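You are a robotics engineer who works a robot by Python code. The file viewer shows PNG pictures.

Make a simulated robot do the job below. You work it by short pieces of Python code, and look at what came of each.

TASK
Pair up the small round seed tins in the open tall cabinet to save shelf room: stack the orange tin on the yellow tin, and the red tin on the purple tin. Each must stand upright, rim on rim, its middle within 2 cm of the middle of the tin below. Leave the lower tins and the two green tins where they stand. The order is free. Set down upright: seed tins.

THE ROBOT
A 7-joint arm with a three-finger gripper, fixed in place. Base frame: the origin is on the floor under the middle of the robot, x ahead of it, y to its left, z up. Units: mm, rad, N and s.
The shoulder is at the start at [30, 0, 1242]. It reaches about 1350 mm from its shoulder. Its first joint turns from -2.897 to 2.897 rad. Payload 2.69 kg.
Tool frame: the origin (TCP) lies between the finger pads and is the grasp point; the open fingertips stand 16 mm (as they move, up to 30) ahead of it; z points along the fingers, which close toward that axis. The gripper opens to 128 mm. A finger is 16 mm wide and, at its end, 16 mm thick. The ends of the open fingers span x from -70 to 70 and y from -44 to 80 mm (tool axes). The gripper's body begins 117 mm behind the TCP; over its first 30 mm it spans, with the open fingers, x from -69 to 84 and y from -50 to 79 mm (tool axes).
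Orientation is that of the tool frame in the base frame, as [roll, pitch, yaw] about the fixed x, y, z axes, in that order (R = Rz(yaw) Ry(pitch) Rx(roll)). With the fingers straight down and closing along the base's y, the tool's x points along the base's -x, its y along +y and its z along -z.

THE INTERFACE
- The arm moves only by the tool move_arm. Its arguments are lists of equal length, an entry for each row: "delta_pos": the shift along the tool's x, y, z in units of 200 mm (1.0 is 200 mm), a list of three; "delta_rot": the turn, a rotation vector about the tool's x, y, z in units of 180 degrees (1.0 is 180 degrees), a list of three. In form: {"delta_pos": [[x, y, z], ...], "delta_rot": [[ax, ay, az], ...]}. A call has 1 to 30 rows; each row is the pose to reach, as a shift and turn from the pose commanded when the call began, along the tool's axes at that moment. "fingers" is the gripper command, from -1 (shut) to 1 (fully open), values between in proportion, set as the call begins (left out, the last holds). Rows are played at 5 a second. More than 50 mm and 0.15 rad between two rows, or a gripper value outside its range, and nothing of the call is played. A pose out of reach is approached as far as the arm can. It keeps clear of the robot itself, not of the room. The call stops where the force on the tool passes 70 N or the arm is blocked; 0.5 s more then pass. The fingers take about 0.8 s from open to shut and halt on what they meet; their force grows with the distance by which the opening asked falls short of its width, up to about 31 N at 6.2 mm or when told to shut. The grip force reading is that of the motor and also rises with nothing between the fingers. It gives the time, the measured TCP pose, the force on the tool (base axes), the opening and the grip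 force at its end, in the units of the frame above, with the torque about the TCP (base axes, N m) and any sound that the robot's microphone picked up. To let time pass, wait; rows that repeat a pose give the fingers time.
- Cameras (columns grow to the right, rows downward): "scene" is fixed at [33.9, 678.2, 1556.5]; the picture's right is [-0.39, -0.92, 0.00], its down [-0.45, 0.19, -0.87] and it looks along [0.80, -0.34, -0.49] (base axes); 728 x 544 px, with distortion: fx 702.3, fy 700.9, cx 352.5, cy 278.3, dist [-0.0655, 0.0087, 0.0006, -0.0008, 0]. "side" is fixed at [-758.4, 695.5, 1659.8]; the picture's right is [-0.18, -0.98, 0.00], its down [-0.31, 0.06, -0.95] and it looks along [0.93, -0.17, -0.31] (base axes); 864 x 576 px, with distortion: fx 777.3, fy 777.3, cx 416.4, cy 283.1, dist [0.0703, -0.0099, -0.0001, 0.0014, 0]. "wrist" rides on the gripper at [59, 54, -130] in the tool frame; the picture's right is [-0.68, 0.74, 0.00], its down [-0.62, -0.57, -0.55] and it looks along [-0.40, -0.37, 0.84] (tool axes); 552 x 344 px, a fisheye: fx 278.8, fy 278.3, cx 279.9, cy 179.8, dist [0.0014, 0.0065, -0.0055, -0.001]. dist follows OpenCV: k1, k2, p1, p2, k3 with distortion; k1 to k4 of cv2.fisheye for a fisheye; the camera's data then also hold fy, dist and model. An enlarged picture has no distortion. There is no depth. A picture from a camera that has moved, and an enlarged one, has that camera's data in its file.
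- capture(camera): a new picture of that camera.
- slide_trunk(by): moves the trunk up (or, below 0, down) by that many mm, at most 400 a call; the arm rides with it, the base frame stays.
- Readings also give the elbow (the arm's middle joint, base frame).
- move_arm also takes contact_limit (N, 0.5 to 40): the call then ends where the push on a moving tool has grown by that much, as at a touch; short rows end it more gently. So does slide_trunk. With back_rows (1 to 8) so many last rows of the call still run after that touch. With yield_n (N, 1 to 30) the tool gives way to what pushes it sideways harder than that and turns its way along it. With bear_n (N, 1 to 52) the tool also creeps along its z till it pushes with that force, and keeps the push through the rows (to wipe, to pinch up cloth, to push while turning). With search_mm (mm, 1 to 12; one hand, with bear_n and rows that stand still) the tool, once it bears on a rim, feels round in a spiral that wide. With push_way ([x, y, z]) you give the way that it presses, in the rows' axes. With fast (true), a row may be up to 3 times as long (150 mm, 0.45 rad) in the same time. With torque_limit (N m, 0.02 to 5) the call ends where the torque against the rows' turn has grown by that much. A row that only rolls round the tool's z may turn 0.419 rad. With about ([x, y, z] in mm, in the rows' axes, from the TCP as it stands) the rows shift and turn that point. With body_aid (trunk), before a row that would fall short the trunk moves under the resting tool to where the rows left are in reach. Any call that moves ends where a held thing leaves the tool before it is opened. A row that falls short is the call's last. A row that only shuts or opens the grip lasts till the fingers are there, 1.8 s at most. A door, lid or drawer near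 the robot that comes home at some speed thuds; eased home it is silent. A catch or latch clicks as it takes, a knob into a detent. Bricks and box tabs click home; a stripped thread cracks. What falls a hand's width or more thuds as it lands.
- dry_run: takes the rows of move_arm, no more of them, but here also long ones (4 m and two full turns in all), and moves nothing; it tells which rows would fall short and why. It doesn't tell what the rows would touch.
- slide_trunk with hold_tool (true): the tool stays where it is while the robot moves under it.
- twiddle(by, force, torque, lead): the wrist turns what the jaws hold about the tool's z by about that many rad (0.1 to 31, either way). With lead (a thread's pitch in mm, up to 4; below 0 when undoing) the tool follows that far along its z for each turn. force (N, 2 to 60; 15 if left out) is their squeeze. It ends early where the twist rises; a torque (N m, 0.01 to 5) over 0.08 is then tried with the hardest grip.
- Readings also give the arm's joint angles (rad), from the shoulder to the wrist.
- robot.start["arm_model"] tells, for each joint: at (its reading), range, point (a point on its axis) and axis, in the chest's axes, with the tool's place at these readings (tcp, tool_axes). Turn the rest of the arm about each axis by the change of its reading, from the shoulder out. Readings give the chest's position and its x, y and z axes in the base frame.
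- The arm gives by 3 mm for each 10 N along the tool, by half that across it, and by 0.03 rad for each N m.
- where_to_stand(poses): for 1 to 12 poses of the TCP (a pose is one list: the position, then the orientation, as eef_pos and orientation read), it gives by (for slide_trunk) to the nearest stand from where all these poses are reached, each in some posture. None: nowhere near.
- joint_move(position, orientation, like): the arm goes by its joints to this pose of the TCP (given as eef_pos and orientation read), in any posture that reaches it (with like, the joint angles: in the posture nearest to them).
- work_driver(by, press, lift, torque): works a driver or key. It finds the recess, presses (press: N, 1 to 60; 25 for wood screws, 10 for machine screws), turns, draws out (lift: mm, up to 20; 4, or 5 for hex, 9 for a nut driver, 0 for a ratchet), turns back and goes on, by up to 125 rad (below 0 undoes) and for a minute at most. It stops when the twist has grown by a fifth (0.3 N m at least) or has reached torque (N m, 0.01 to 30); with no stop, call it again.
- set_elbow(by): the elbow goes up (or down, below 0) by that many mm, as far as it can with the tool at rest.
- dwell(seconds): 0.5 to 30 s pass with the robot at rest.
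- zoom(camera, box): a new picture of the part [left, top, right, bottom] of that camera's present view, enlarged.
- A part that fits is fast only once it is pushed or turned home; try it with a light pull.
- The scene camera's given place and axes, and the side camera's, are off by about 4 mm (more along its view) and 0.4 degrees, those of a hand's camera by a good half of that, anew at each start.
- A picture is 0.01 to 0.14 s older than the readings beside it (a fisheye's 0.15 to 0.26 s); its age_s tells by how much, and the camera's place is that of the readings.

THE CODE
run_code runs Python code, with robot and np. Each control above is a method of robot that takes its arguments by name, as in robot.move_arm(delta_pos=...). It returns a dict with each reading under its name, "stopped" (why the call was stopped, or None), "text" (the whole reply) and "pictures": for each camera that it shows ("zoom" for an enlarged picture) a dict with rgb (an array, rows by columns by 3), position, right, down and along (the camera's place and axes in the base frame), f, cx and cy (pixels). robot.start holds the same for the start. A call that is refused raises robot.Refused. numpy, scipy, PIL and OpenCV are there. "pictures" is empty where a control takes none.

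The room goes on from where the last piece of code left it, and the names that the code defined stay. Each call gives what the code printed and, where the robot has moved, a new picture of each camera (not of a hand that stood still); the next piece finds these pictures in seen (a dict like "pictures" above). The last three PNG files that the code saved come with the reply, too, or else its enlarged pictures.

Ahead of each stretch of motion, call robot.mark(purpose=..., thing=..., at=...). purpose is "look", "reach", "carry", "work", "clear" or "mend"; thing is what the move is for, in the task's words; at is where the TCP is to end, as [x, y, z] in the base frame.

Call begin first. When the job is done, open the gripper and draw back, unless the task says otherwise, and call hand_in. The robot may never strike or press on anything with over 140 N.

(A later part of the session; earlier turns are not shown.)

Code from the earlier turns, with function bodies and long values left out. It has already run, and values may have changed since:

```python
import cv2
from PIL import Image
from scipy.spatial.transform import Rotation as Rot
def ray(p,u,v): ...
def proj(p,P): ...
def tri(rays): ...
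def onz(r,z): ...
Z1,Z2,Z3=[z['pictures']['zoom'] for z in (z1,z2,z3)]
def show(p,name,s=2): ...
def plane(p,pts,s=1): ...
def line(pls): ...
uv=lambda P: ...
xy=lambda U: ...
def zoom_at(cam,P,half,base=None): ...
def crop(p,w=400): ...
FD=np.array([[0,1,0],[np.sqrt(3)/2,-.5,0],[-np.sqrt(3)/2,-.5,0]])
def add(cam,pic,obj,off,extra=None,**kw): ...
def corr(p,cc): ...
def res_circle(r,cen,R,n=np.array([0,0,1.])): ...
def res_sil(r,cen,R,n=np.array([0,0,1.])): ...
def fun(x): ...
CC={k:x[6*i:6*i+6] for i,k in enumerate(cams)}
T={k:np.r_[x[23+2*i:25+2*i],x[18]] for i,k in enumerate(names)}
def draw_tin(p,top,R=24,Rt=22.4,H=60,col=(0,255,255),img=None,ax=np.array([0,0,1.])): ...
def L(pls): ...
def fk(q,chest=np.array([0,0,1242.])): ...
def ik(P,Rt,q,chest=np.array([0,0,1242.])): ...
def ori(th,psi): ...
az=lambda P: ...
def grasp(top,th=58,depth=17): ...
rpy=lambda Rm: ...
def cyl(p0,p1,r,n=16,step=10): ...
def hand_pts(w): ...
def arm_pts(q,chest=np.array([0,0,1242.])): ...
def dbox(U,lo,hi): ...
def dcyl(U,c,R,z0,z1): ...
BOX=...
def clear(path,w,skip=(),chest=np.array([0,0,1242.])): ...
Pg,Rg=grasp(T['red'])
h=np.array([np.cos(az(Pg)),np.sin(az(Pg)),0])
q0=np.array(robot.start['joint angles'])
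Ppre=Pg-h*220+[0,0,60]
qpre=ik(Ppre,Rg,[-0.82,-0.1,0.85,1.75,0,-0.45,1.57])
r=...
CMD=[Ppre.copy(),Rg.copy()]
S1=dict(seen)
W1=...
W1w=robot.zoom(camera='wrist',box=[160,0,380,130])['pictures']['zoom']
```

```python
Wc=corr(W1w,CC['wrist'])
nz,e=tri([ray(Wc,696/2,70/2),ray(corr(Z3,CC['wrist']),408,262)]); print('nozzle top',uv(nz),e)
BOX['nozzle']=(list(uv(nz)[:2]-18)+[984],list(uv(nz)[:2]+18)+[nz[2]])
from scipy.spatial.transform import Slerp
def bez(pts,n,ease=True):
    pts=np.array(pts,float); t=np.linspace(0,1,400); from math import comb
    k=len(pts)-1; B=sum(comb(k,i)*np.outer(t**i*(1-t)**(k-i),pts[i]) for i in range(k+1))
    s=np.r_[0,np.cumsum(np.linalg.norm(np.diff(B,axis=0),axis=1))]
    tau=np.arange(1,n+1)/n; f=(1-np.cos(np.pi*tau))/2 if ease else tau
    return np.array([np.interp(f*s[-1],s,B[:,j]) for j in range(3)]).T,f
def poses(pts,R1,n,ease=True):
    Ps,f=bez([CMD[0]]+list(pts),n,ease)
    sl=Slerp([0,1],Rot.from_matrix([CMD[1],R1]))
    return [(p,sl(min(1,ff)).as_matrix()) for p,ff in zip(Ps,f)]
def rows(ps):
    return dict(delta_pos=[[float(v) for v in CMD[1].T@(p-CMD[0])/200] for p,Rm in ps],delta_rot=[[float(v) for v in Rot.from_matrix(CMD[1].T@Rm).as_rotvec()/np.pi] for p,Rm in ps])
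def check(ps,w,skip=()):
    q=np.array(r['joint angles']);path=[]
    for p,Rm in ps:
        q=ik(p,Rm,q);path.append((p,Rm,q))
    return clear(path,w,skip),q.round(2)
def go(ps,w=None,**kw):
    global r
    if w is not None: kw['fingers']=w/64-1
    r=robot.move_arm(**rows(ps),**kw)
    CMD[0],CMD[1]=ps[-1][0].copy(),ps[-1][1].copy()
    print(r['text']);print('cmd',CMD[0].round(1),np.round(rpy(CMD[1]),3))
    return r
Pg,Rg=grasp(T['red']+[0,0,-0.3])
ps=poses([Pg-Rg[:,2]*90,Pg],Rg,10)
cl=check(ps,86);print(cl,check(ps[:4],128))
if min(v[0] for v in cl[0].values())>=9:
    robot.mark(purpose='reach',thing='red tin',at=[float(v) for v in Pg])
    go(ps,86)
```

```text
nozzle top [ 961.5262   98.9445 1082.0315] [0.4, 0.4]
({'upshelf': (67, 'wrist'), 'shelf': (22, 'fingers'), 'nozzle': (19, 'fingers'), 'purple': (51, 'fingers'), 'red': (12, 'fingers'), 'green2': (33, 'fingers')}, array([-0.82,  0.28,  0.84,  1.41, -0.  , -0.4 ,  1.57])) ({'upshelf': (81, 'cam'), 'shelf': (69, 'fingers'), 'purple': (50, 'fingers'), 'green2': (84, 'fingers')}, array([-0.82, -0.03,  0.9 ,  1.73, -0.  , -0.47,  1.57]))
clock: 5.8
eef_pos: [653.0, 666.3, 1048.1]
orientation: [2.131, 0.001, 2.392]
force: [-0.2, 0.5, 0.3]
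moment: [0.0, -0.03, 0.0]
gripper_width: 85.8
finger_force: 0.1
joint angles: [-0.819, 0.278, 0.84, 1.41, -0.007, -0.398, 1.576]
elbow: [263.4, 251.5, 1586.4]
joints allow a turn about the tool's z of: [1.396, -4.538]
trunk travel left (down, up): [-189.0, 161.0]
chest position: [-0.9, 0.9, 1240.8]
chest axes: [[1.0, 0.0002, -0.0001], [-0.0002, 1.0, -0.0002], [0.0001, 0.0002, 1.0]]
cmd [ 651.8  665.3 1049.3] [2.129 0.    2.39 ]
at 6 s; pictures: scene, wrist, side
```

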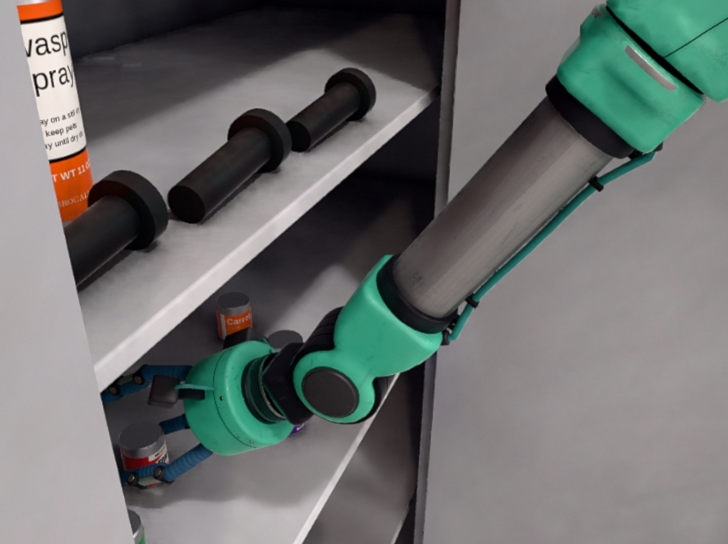

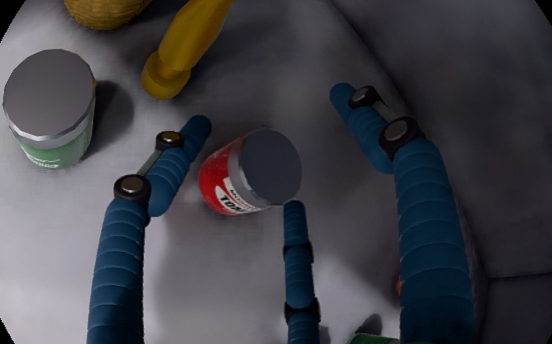

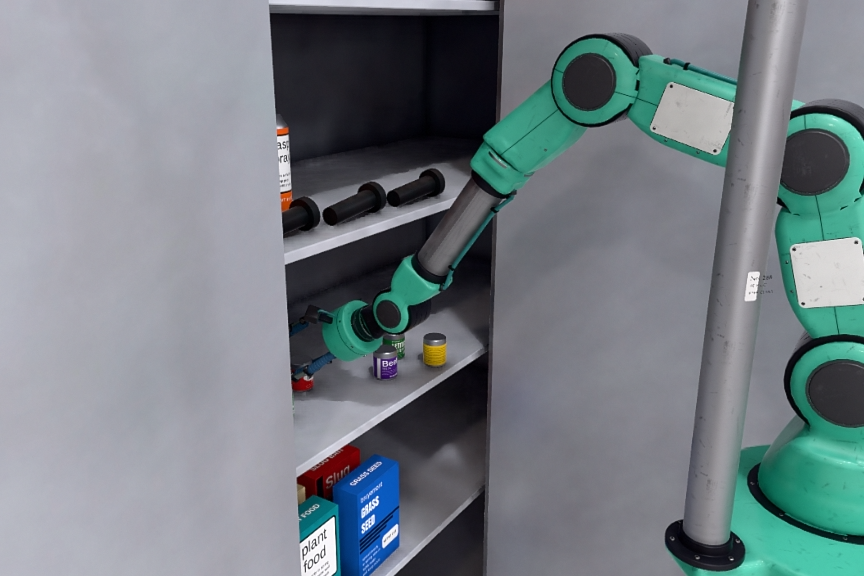

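```python
def pose(r): return np.array(r['eef_pos']),Rot.from_euler('xyz',r['orientation']).as_matrix()
def draw_f(p,r,img):
    P,Rm=pose(r); rr=r['gripper_width']/2+8; tip=30-66*(1-np.sqrt(1-((rr-31.5)/66)**2))
    a=np.linspace(0,2*np.pi,37);cir=np.c_[np.cos(a),np.sin(a),0*a]*8
    for d in FD:
        for z in(tip-2,tip-36):
            q=proj(p,(d*rr+[0,0,z]+cir)@Rm.T+P)
            cv2.polylines(img,[np.round(q*16).astype(np.int32)],True,(255,255,0),1,cv2.LINE_AA,4)
    return img
def bright(p,g=.6):
    q=dict(p);q['rgb']=(255*(p['rgb']/255.)**g).astype(np.uint8);return q
def views(tins,name='v',wbox=[160,70,380,290],cen=None):
    out={}
    out['wrist']=corr(bright(robot.zoom(camera='wrist',box=wbox)['pictures']['zoom']),CC['wrist'])
    cen=tins[0]-[0,0,30] if cen is None else cen
    out['scene']=corr(bright(zoom_at('scene',cen,70)),CC['scene']);out['side']=corr(bright(zoom_at('side',cen,48)),CC['side'])
    for k,p in out.items():
        img=p['rgb'].copy()
        for t in tins: img=draw_tin(p,t,img=img,H=59.3)
        img=draw_f(p,r,img)
        im=Image.fromarray(img);im.resize((im.width*2,im.height*2),Image.LANCZOS).save(name+'_'+k+'.png')
    return out
V=views([T['red']-[0,0,.5]])
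```

```text
at 6 s; pictures: v_wrist.png, v_scene.png, v_side.png
```

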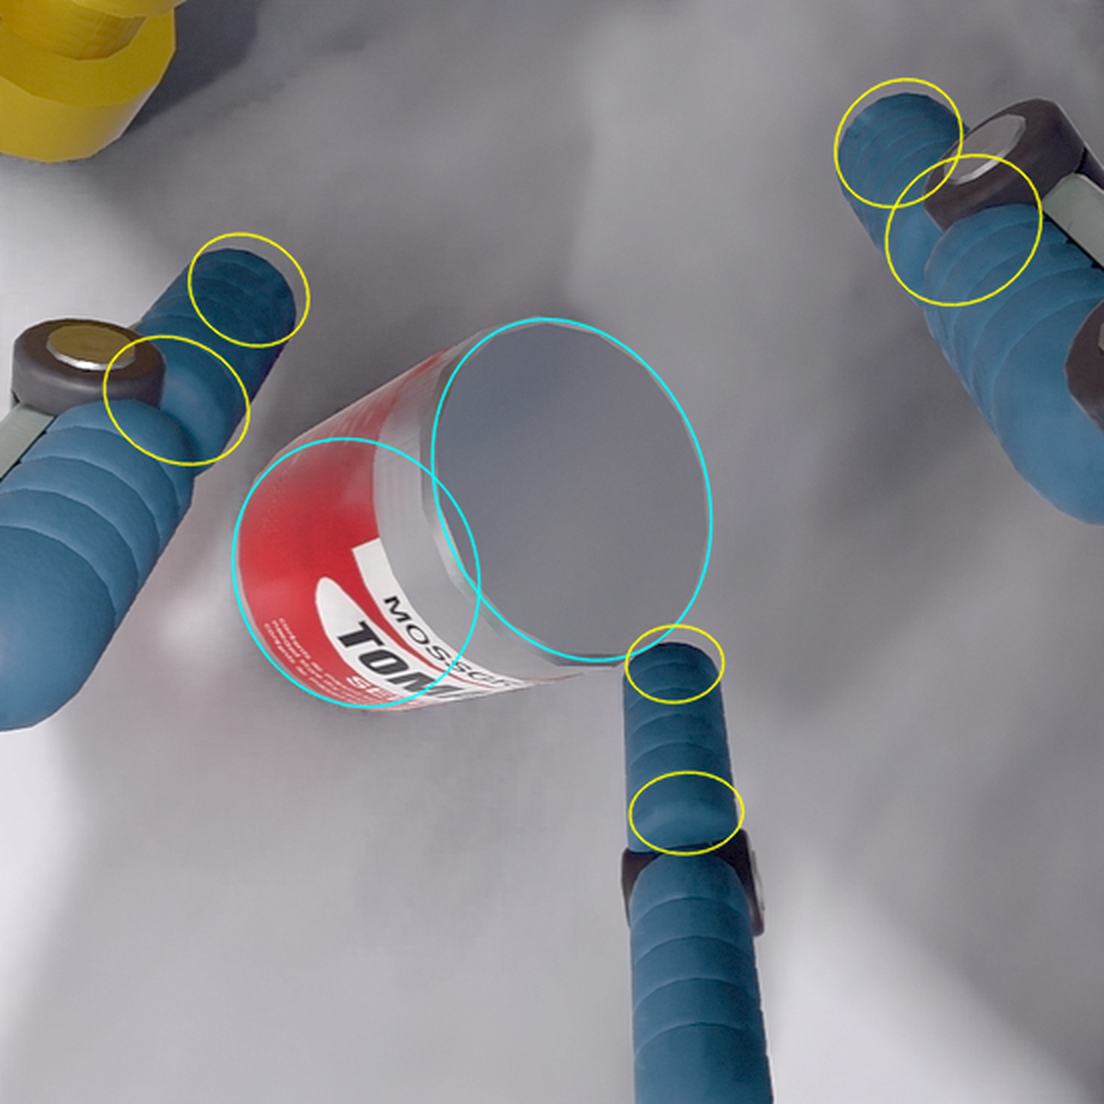

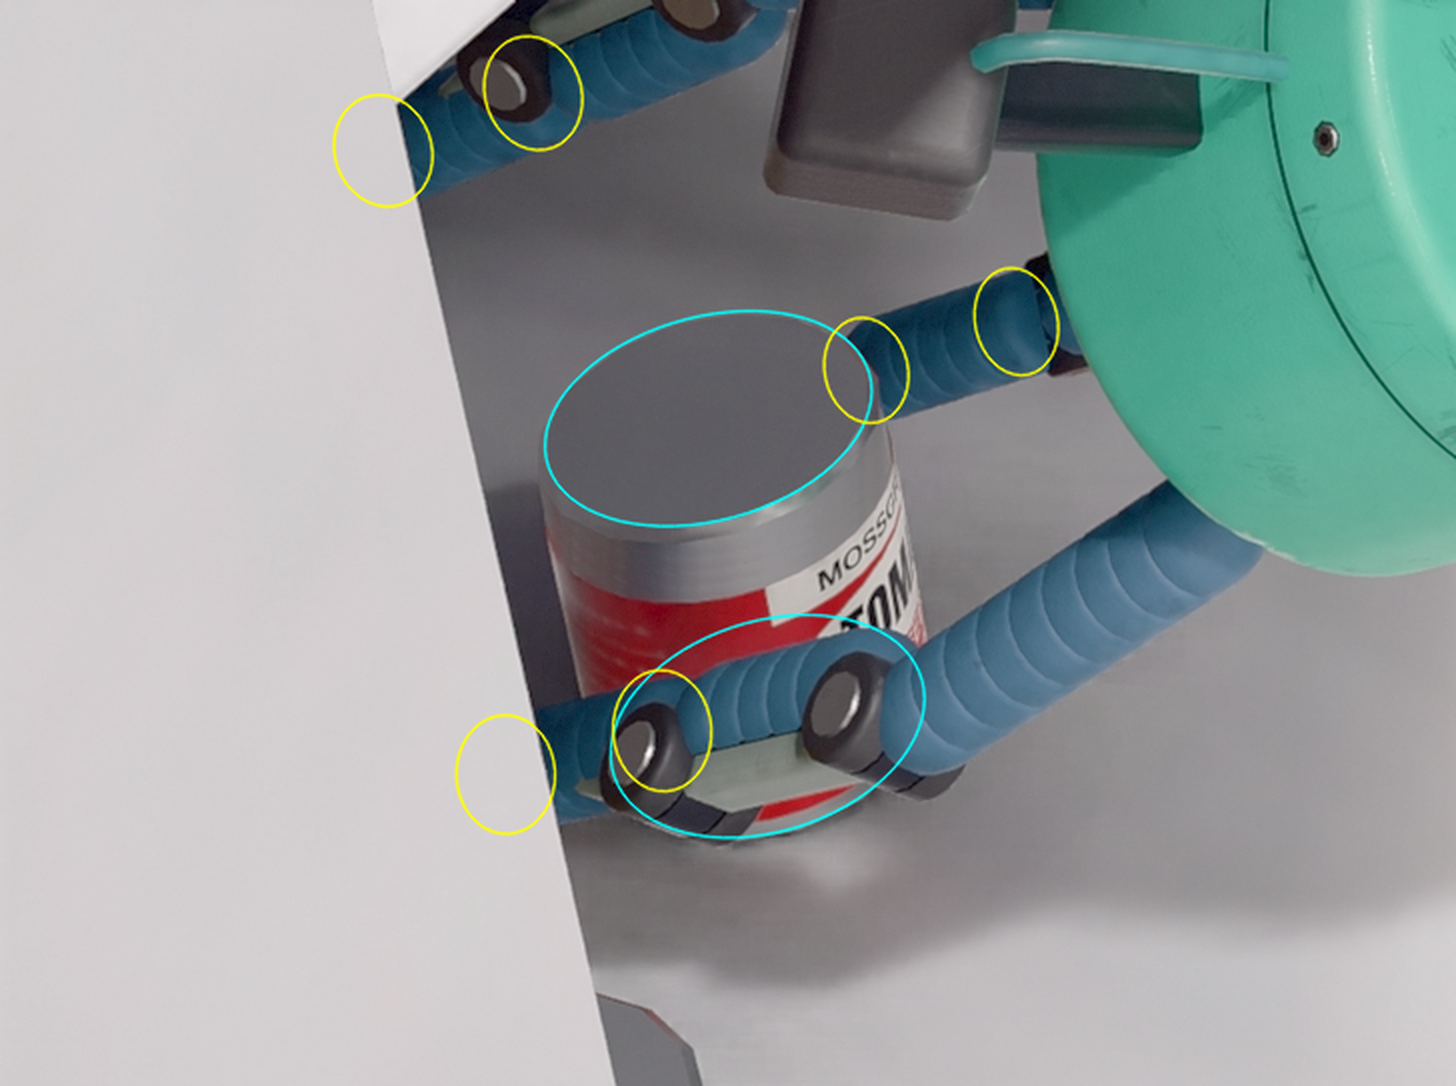

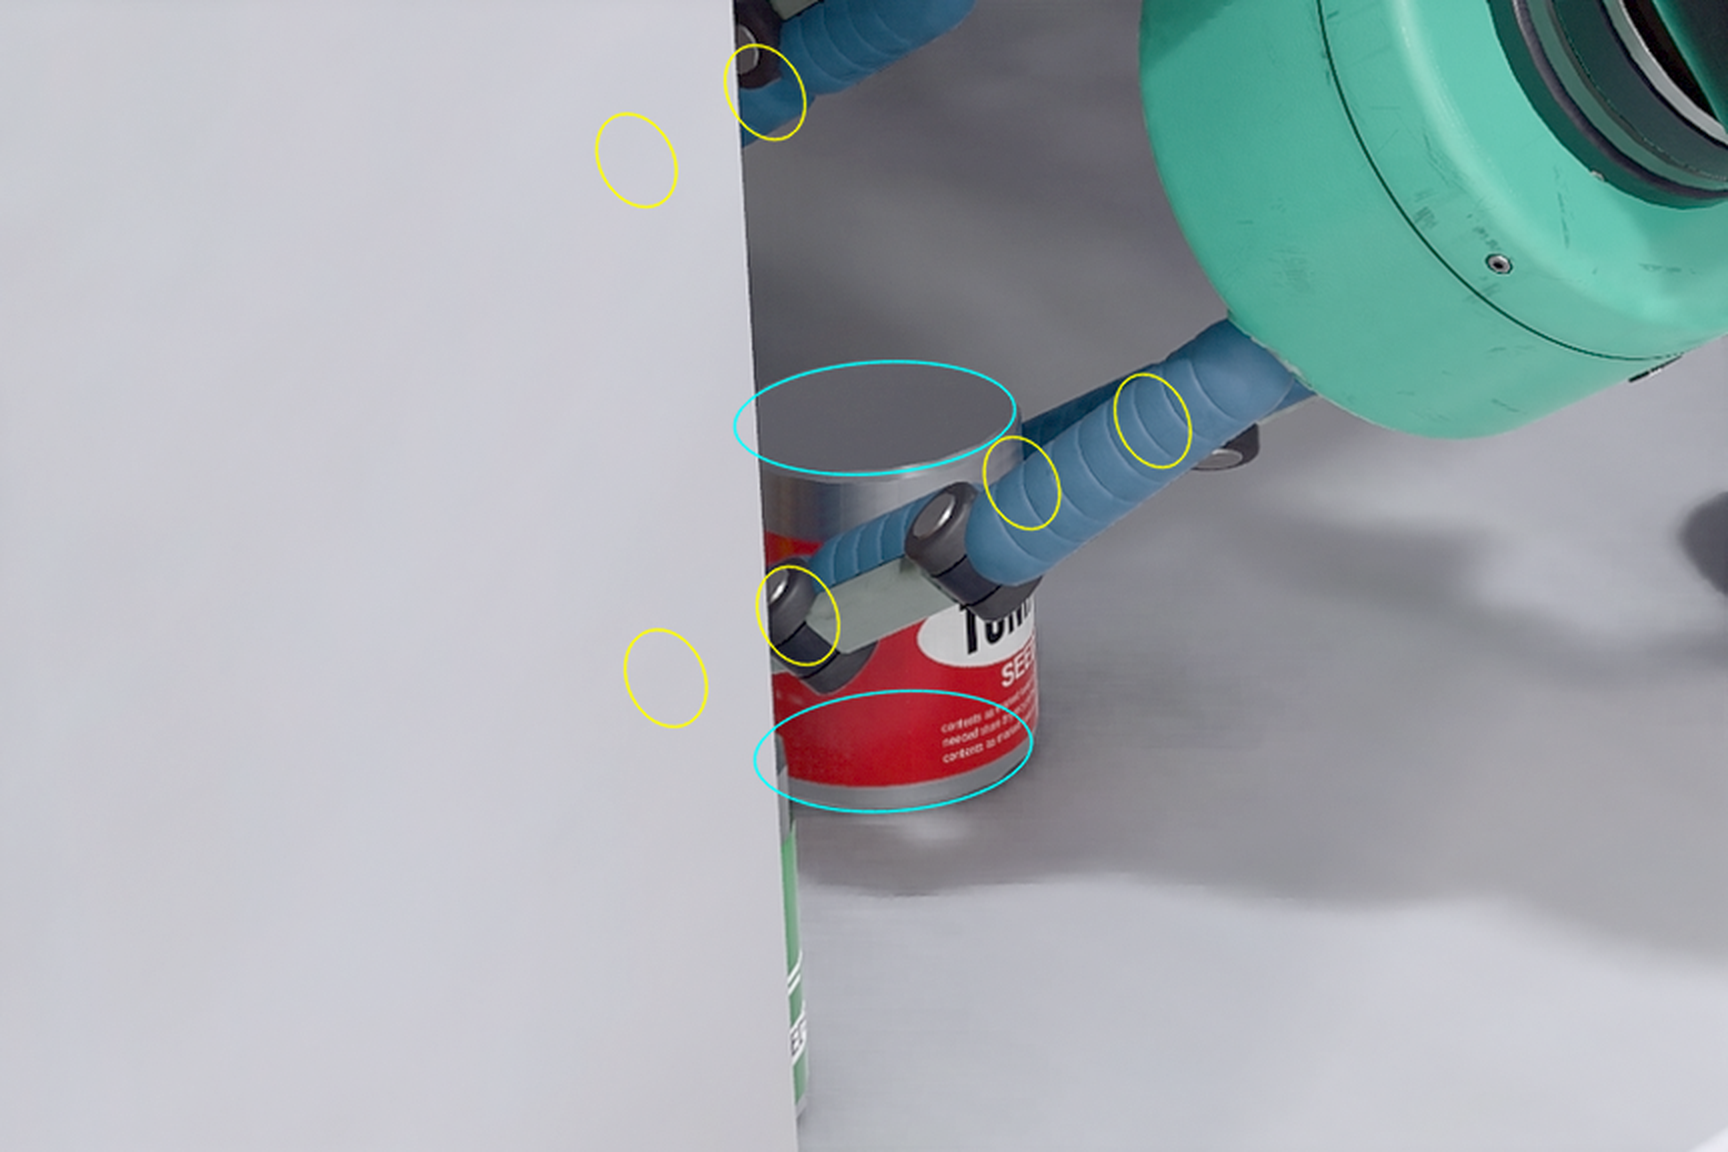

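```python
go([(CMD[0],CMD[1])],50)
V=views([T['red']-[0,0,.5]])
```

```text
clock: 6.8
eef_pos: [653.0, 666.2, 1047.6]
orientation: [2.131, 0.0, 2.392]
force: [-0.1, 0.6, -0.4]
mean force: [0.14, 0.37, -0.02]
moment: [-0.01, -0.01, 0.01]
gripper_width: 52.4
finger_force: 7.5
joint angles: [-0.819, 0.278, 0.84, 1.41, -0.007, -0.398, 1.576]
elbow: [262.6, 252.8, 1584.1]
joints allow a turn about the tool's z of: [1.396, -4.538]
trunk travel left (down, up): [-189.0, 161.0]
chest position: [-0.9, 0.9, 1240.8]
chest axes: [[1.0, 0.0002, -0.0001], [-0.0002, 1.0, -0.0001], [0.0001, 0.0001, 1.0]]
cmd [ 651.8  665.3 1049.3] [2.129 0.    2.39 ]
at 7 s; pictures: scene, wrist, side, v_wrist.png, v_scene.png, v_side.png
```

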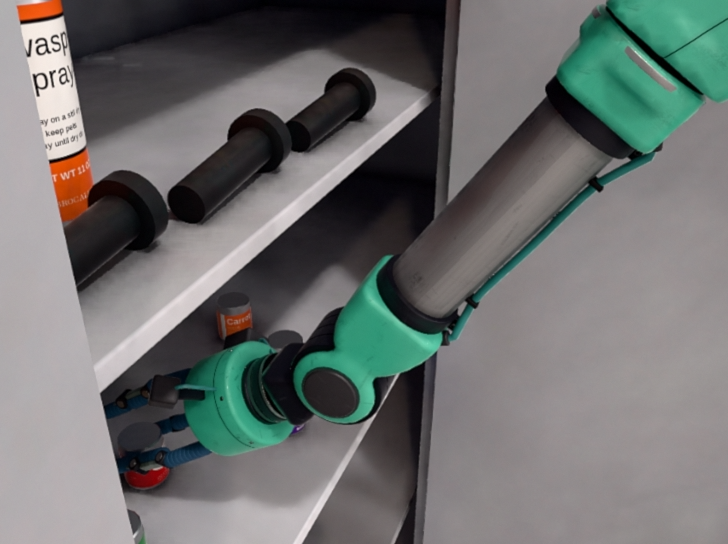

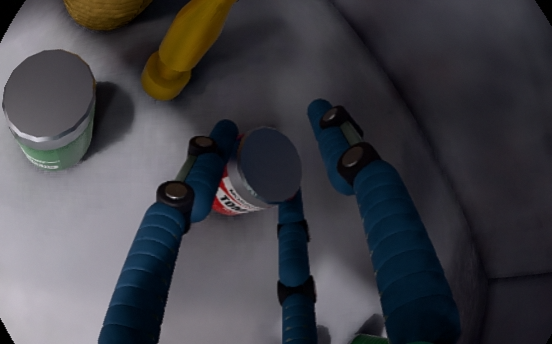

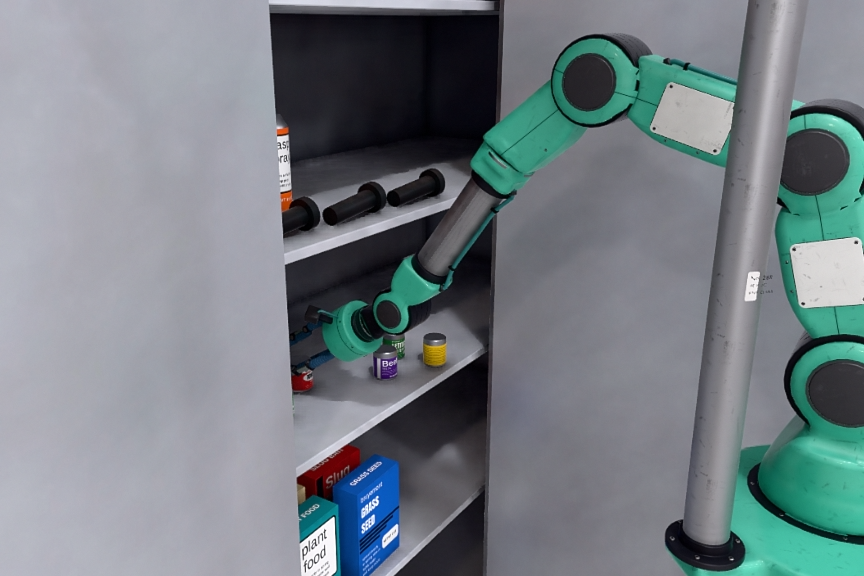

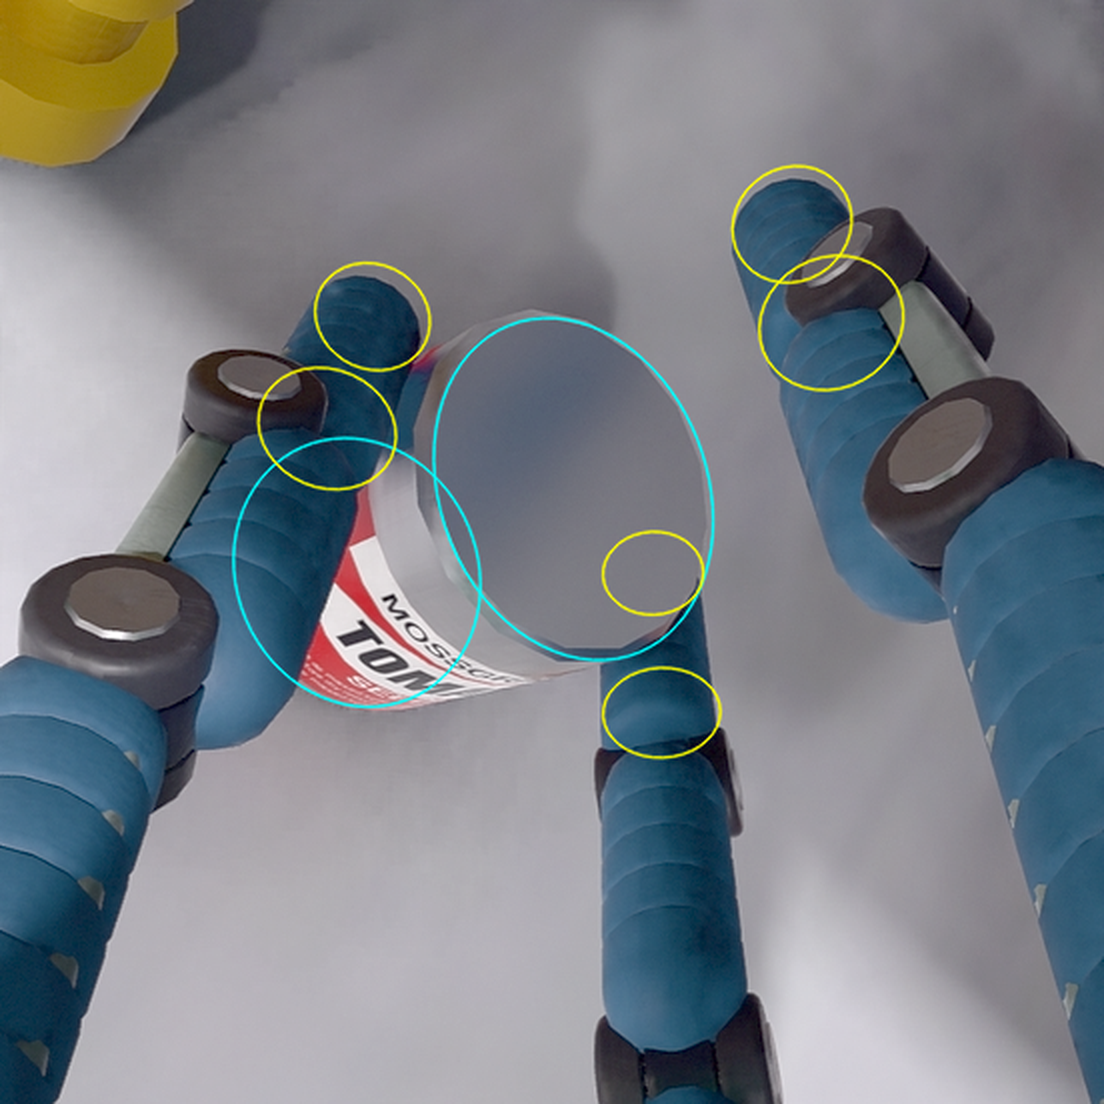

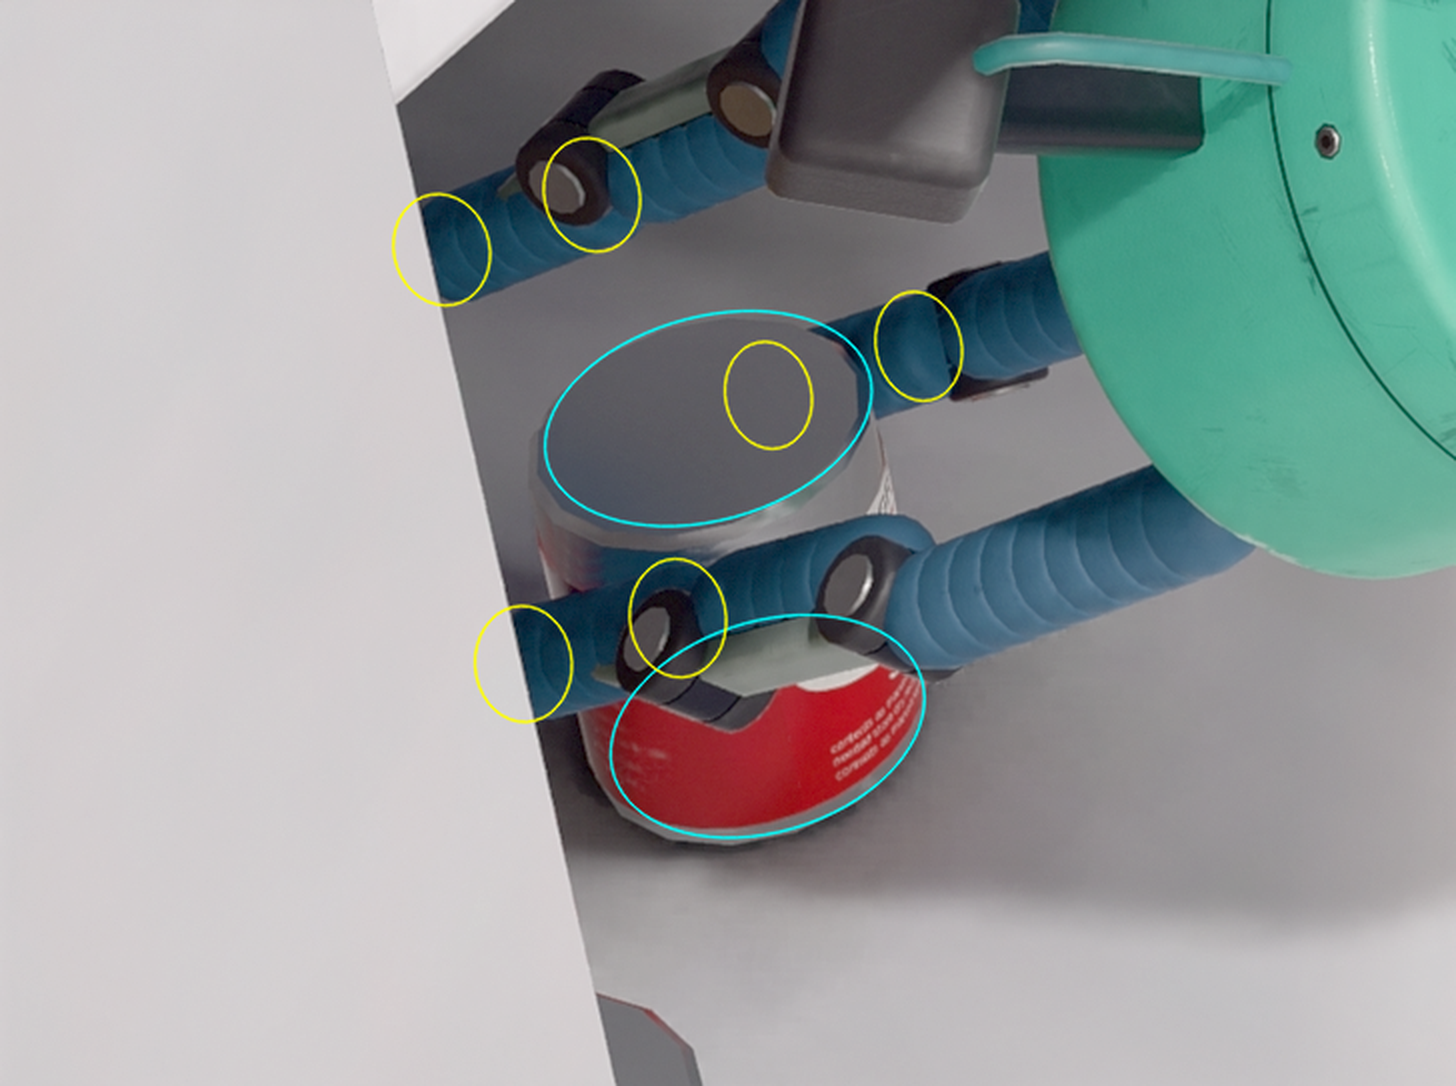

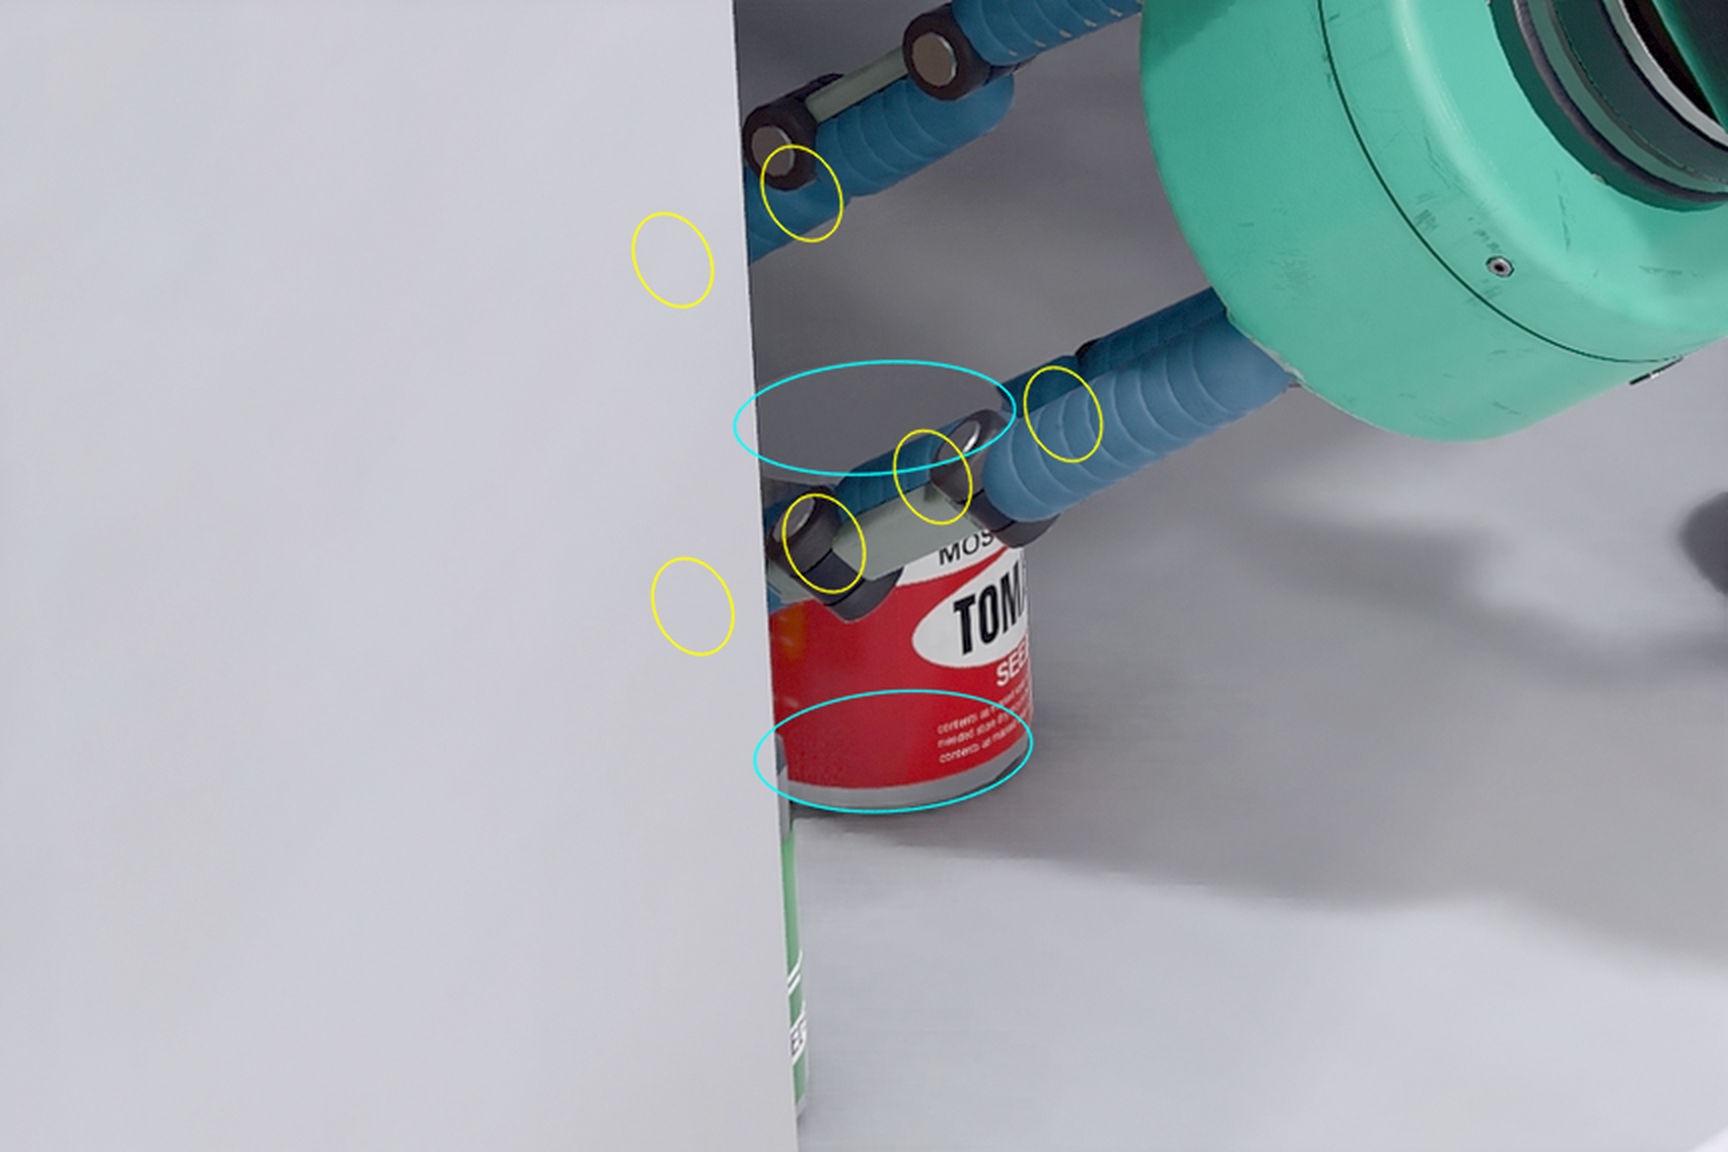

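```python
BIAS=np.array([1.0,0.8,-1.3])
def place_pose(top_target,rel,th=58):
    Rp=ori(th,az(top_target)); return np.array(top_target)-Rp@rel-BIAS,Rp
Pm,Rm=pose(r)
rel=Rm.T@(T['red']+[0.9,1.0,0]-Pm); print(rel)
Pp,Rp=place_pose(T['purple']+[0,0,59.5+10],rel)
ps=poses([CMD[0]+[0,0,85],Pp+[0,25,25],Pp],Rp,15)
print(check(ps,52,skip=('red',)))
held=lambda ps,rel,k:min(dcyl(cyl(p+Rm_@rel,p+Rm_@rel-[0,0,60],24),T[k],24,984,T[k][2]).min() for p,Rm_ in ps)
print(held(ps,rel,'purple'),robot.dry_run(**rows(ps))['text'])
if held(ps,rel,'purple')>7:
    robot.mark(purpose='carry',thing='red tin',at=[float(v) for v in Pp-[0,0,10]])
    go(ps,46)
    Pm,Rm=pose(r)
    V=views([Pm+Rm@rel,T['purple']],cen=T['purple']+[0,0,10])
```

```text
[ 0.2898 -2.2128  2.827 ]
({'upshelf': (35, 'cam'), 'shelf': (30, 'fingers'), 'nozzle': (34, 'fingers'), 'yellow': (75, 'fingers'), 'purple': (38, 'fingers'), 'green': (56, 'fingers'), 'green2': (50, 'fingers')}, array([-0.66,  0.01,  0.87,  1.65, -0.  , -0.4 ,  1.57]))
10.799999999999955 every row is in reach
clock: 10.1
eef_pos: [672.9, 495.7, 1116.9]
orientation: [2.13, -0.003, 2.233]
force: [-0.1, -0.3, -0.1]
moment: [0.0, 0.03, 0.04]
gripper_width: 52.1
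finger_force: 18.3
joint angles: [-0.654, 0.016, 0.867, 1.649, -0.023, -0.4, 1.588]
elbow: [226.6, 149.2, 1660.0]
joints allow a turn about the tool's z of: [1.396, -4.538]
trunk travel left (down, up): [-189.0, 161.0]
chest position: [-0.9, 0.8, 1240.7]
chest axes: [[1.0, 0.0002, -0.0001], [-0.0002, 1.0, -0.0001], [0.0001, 0.0001, 1.0]]
cmd [ 671.4  495.1 1118.4] [2.129 0.    2.229]
at 10 s; pictures: scene, wrist, side, v_wrist.png, v_scene.png, v_side.png
```

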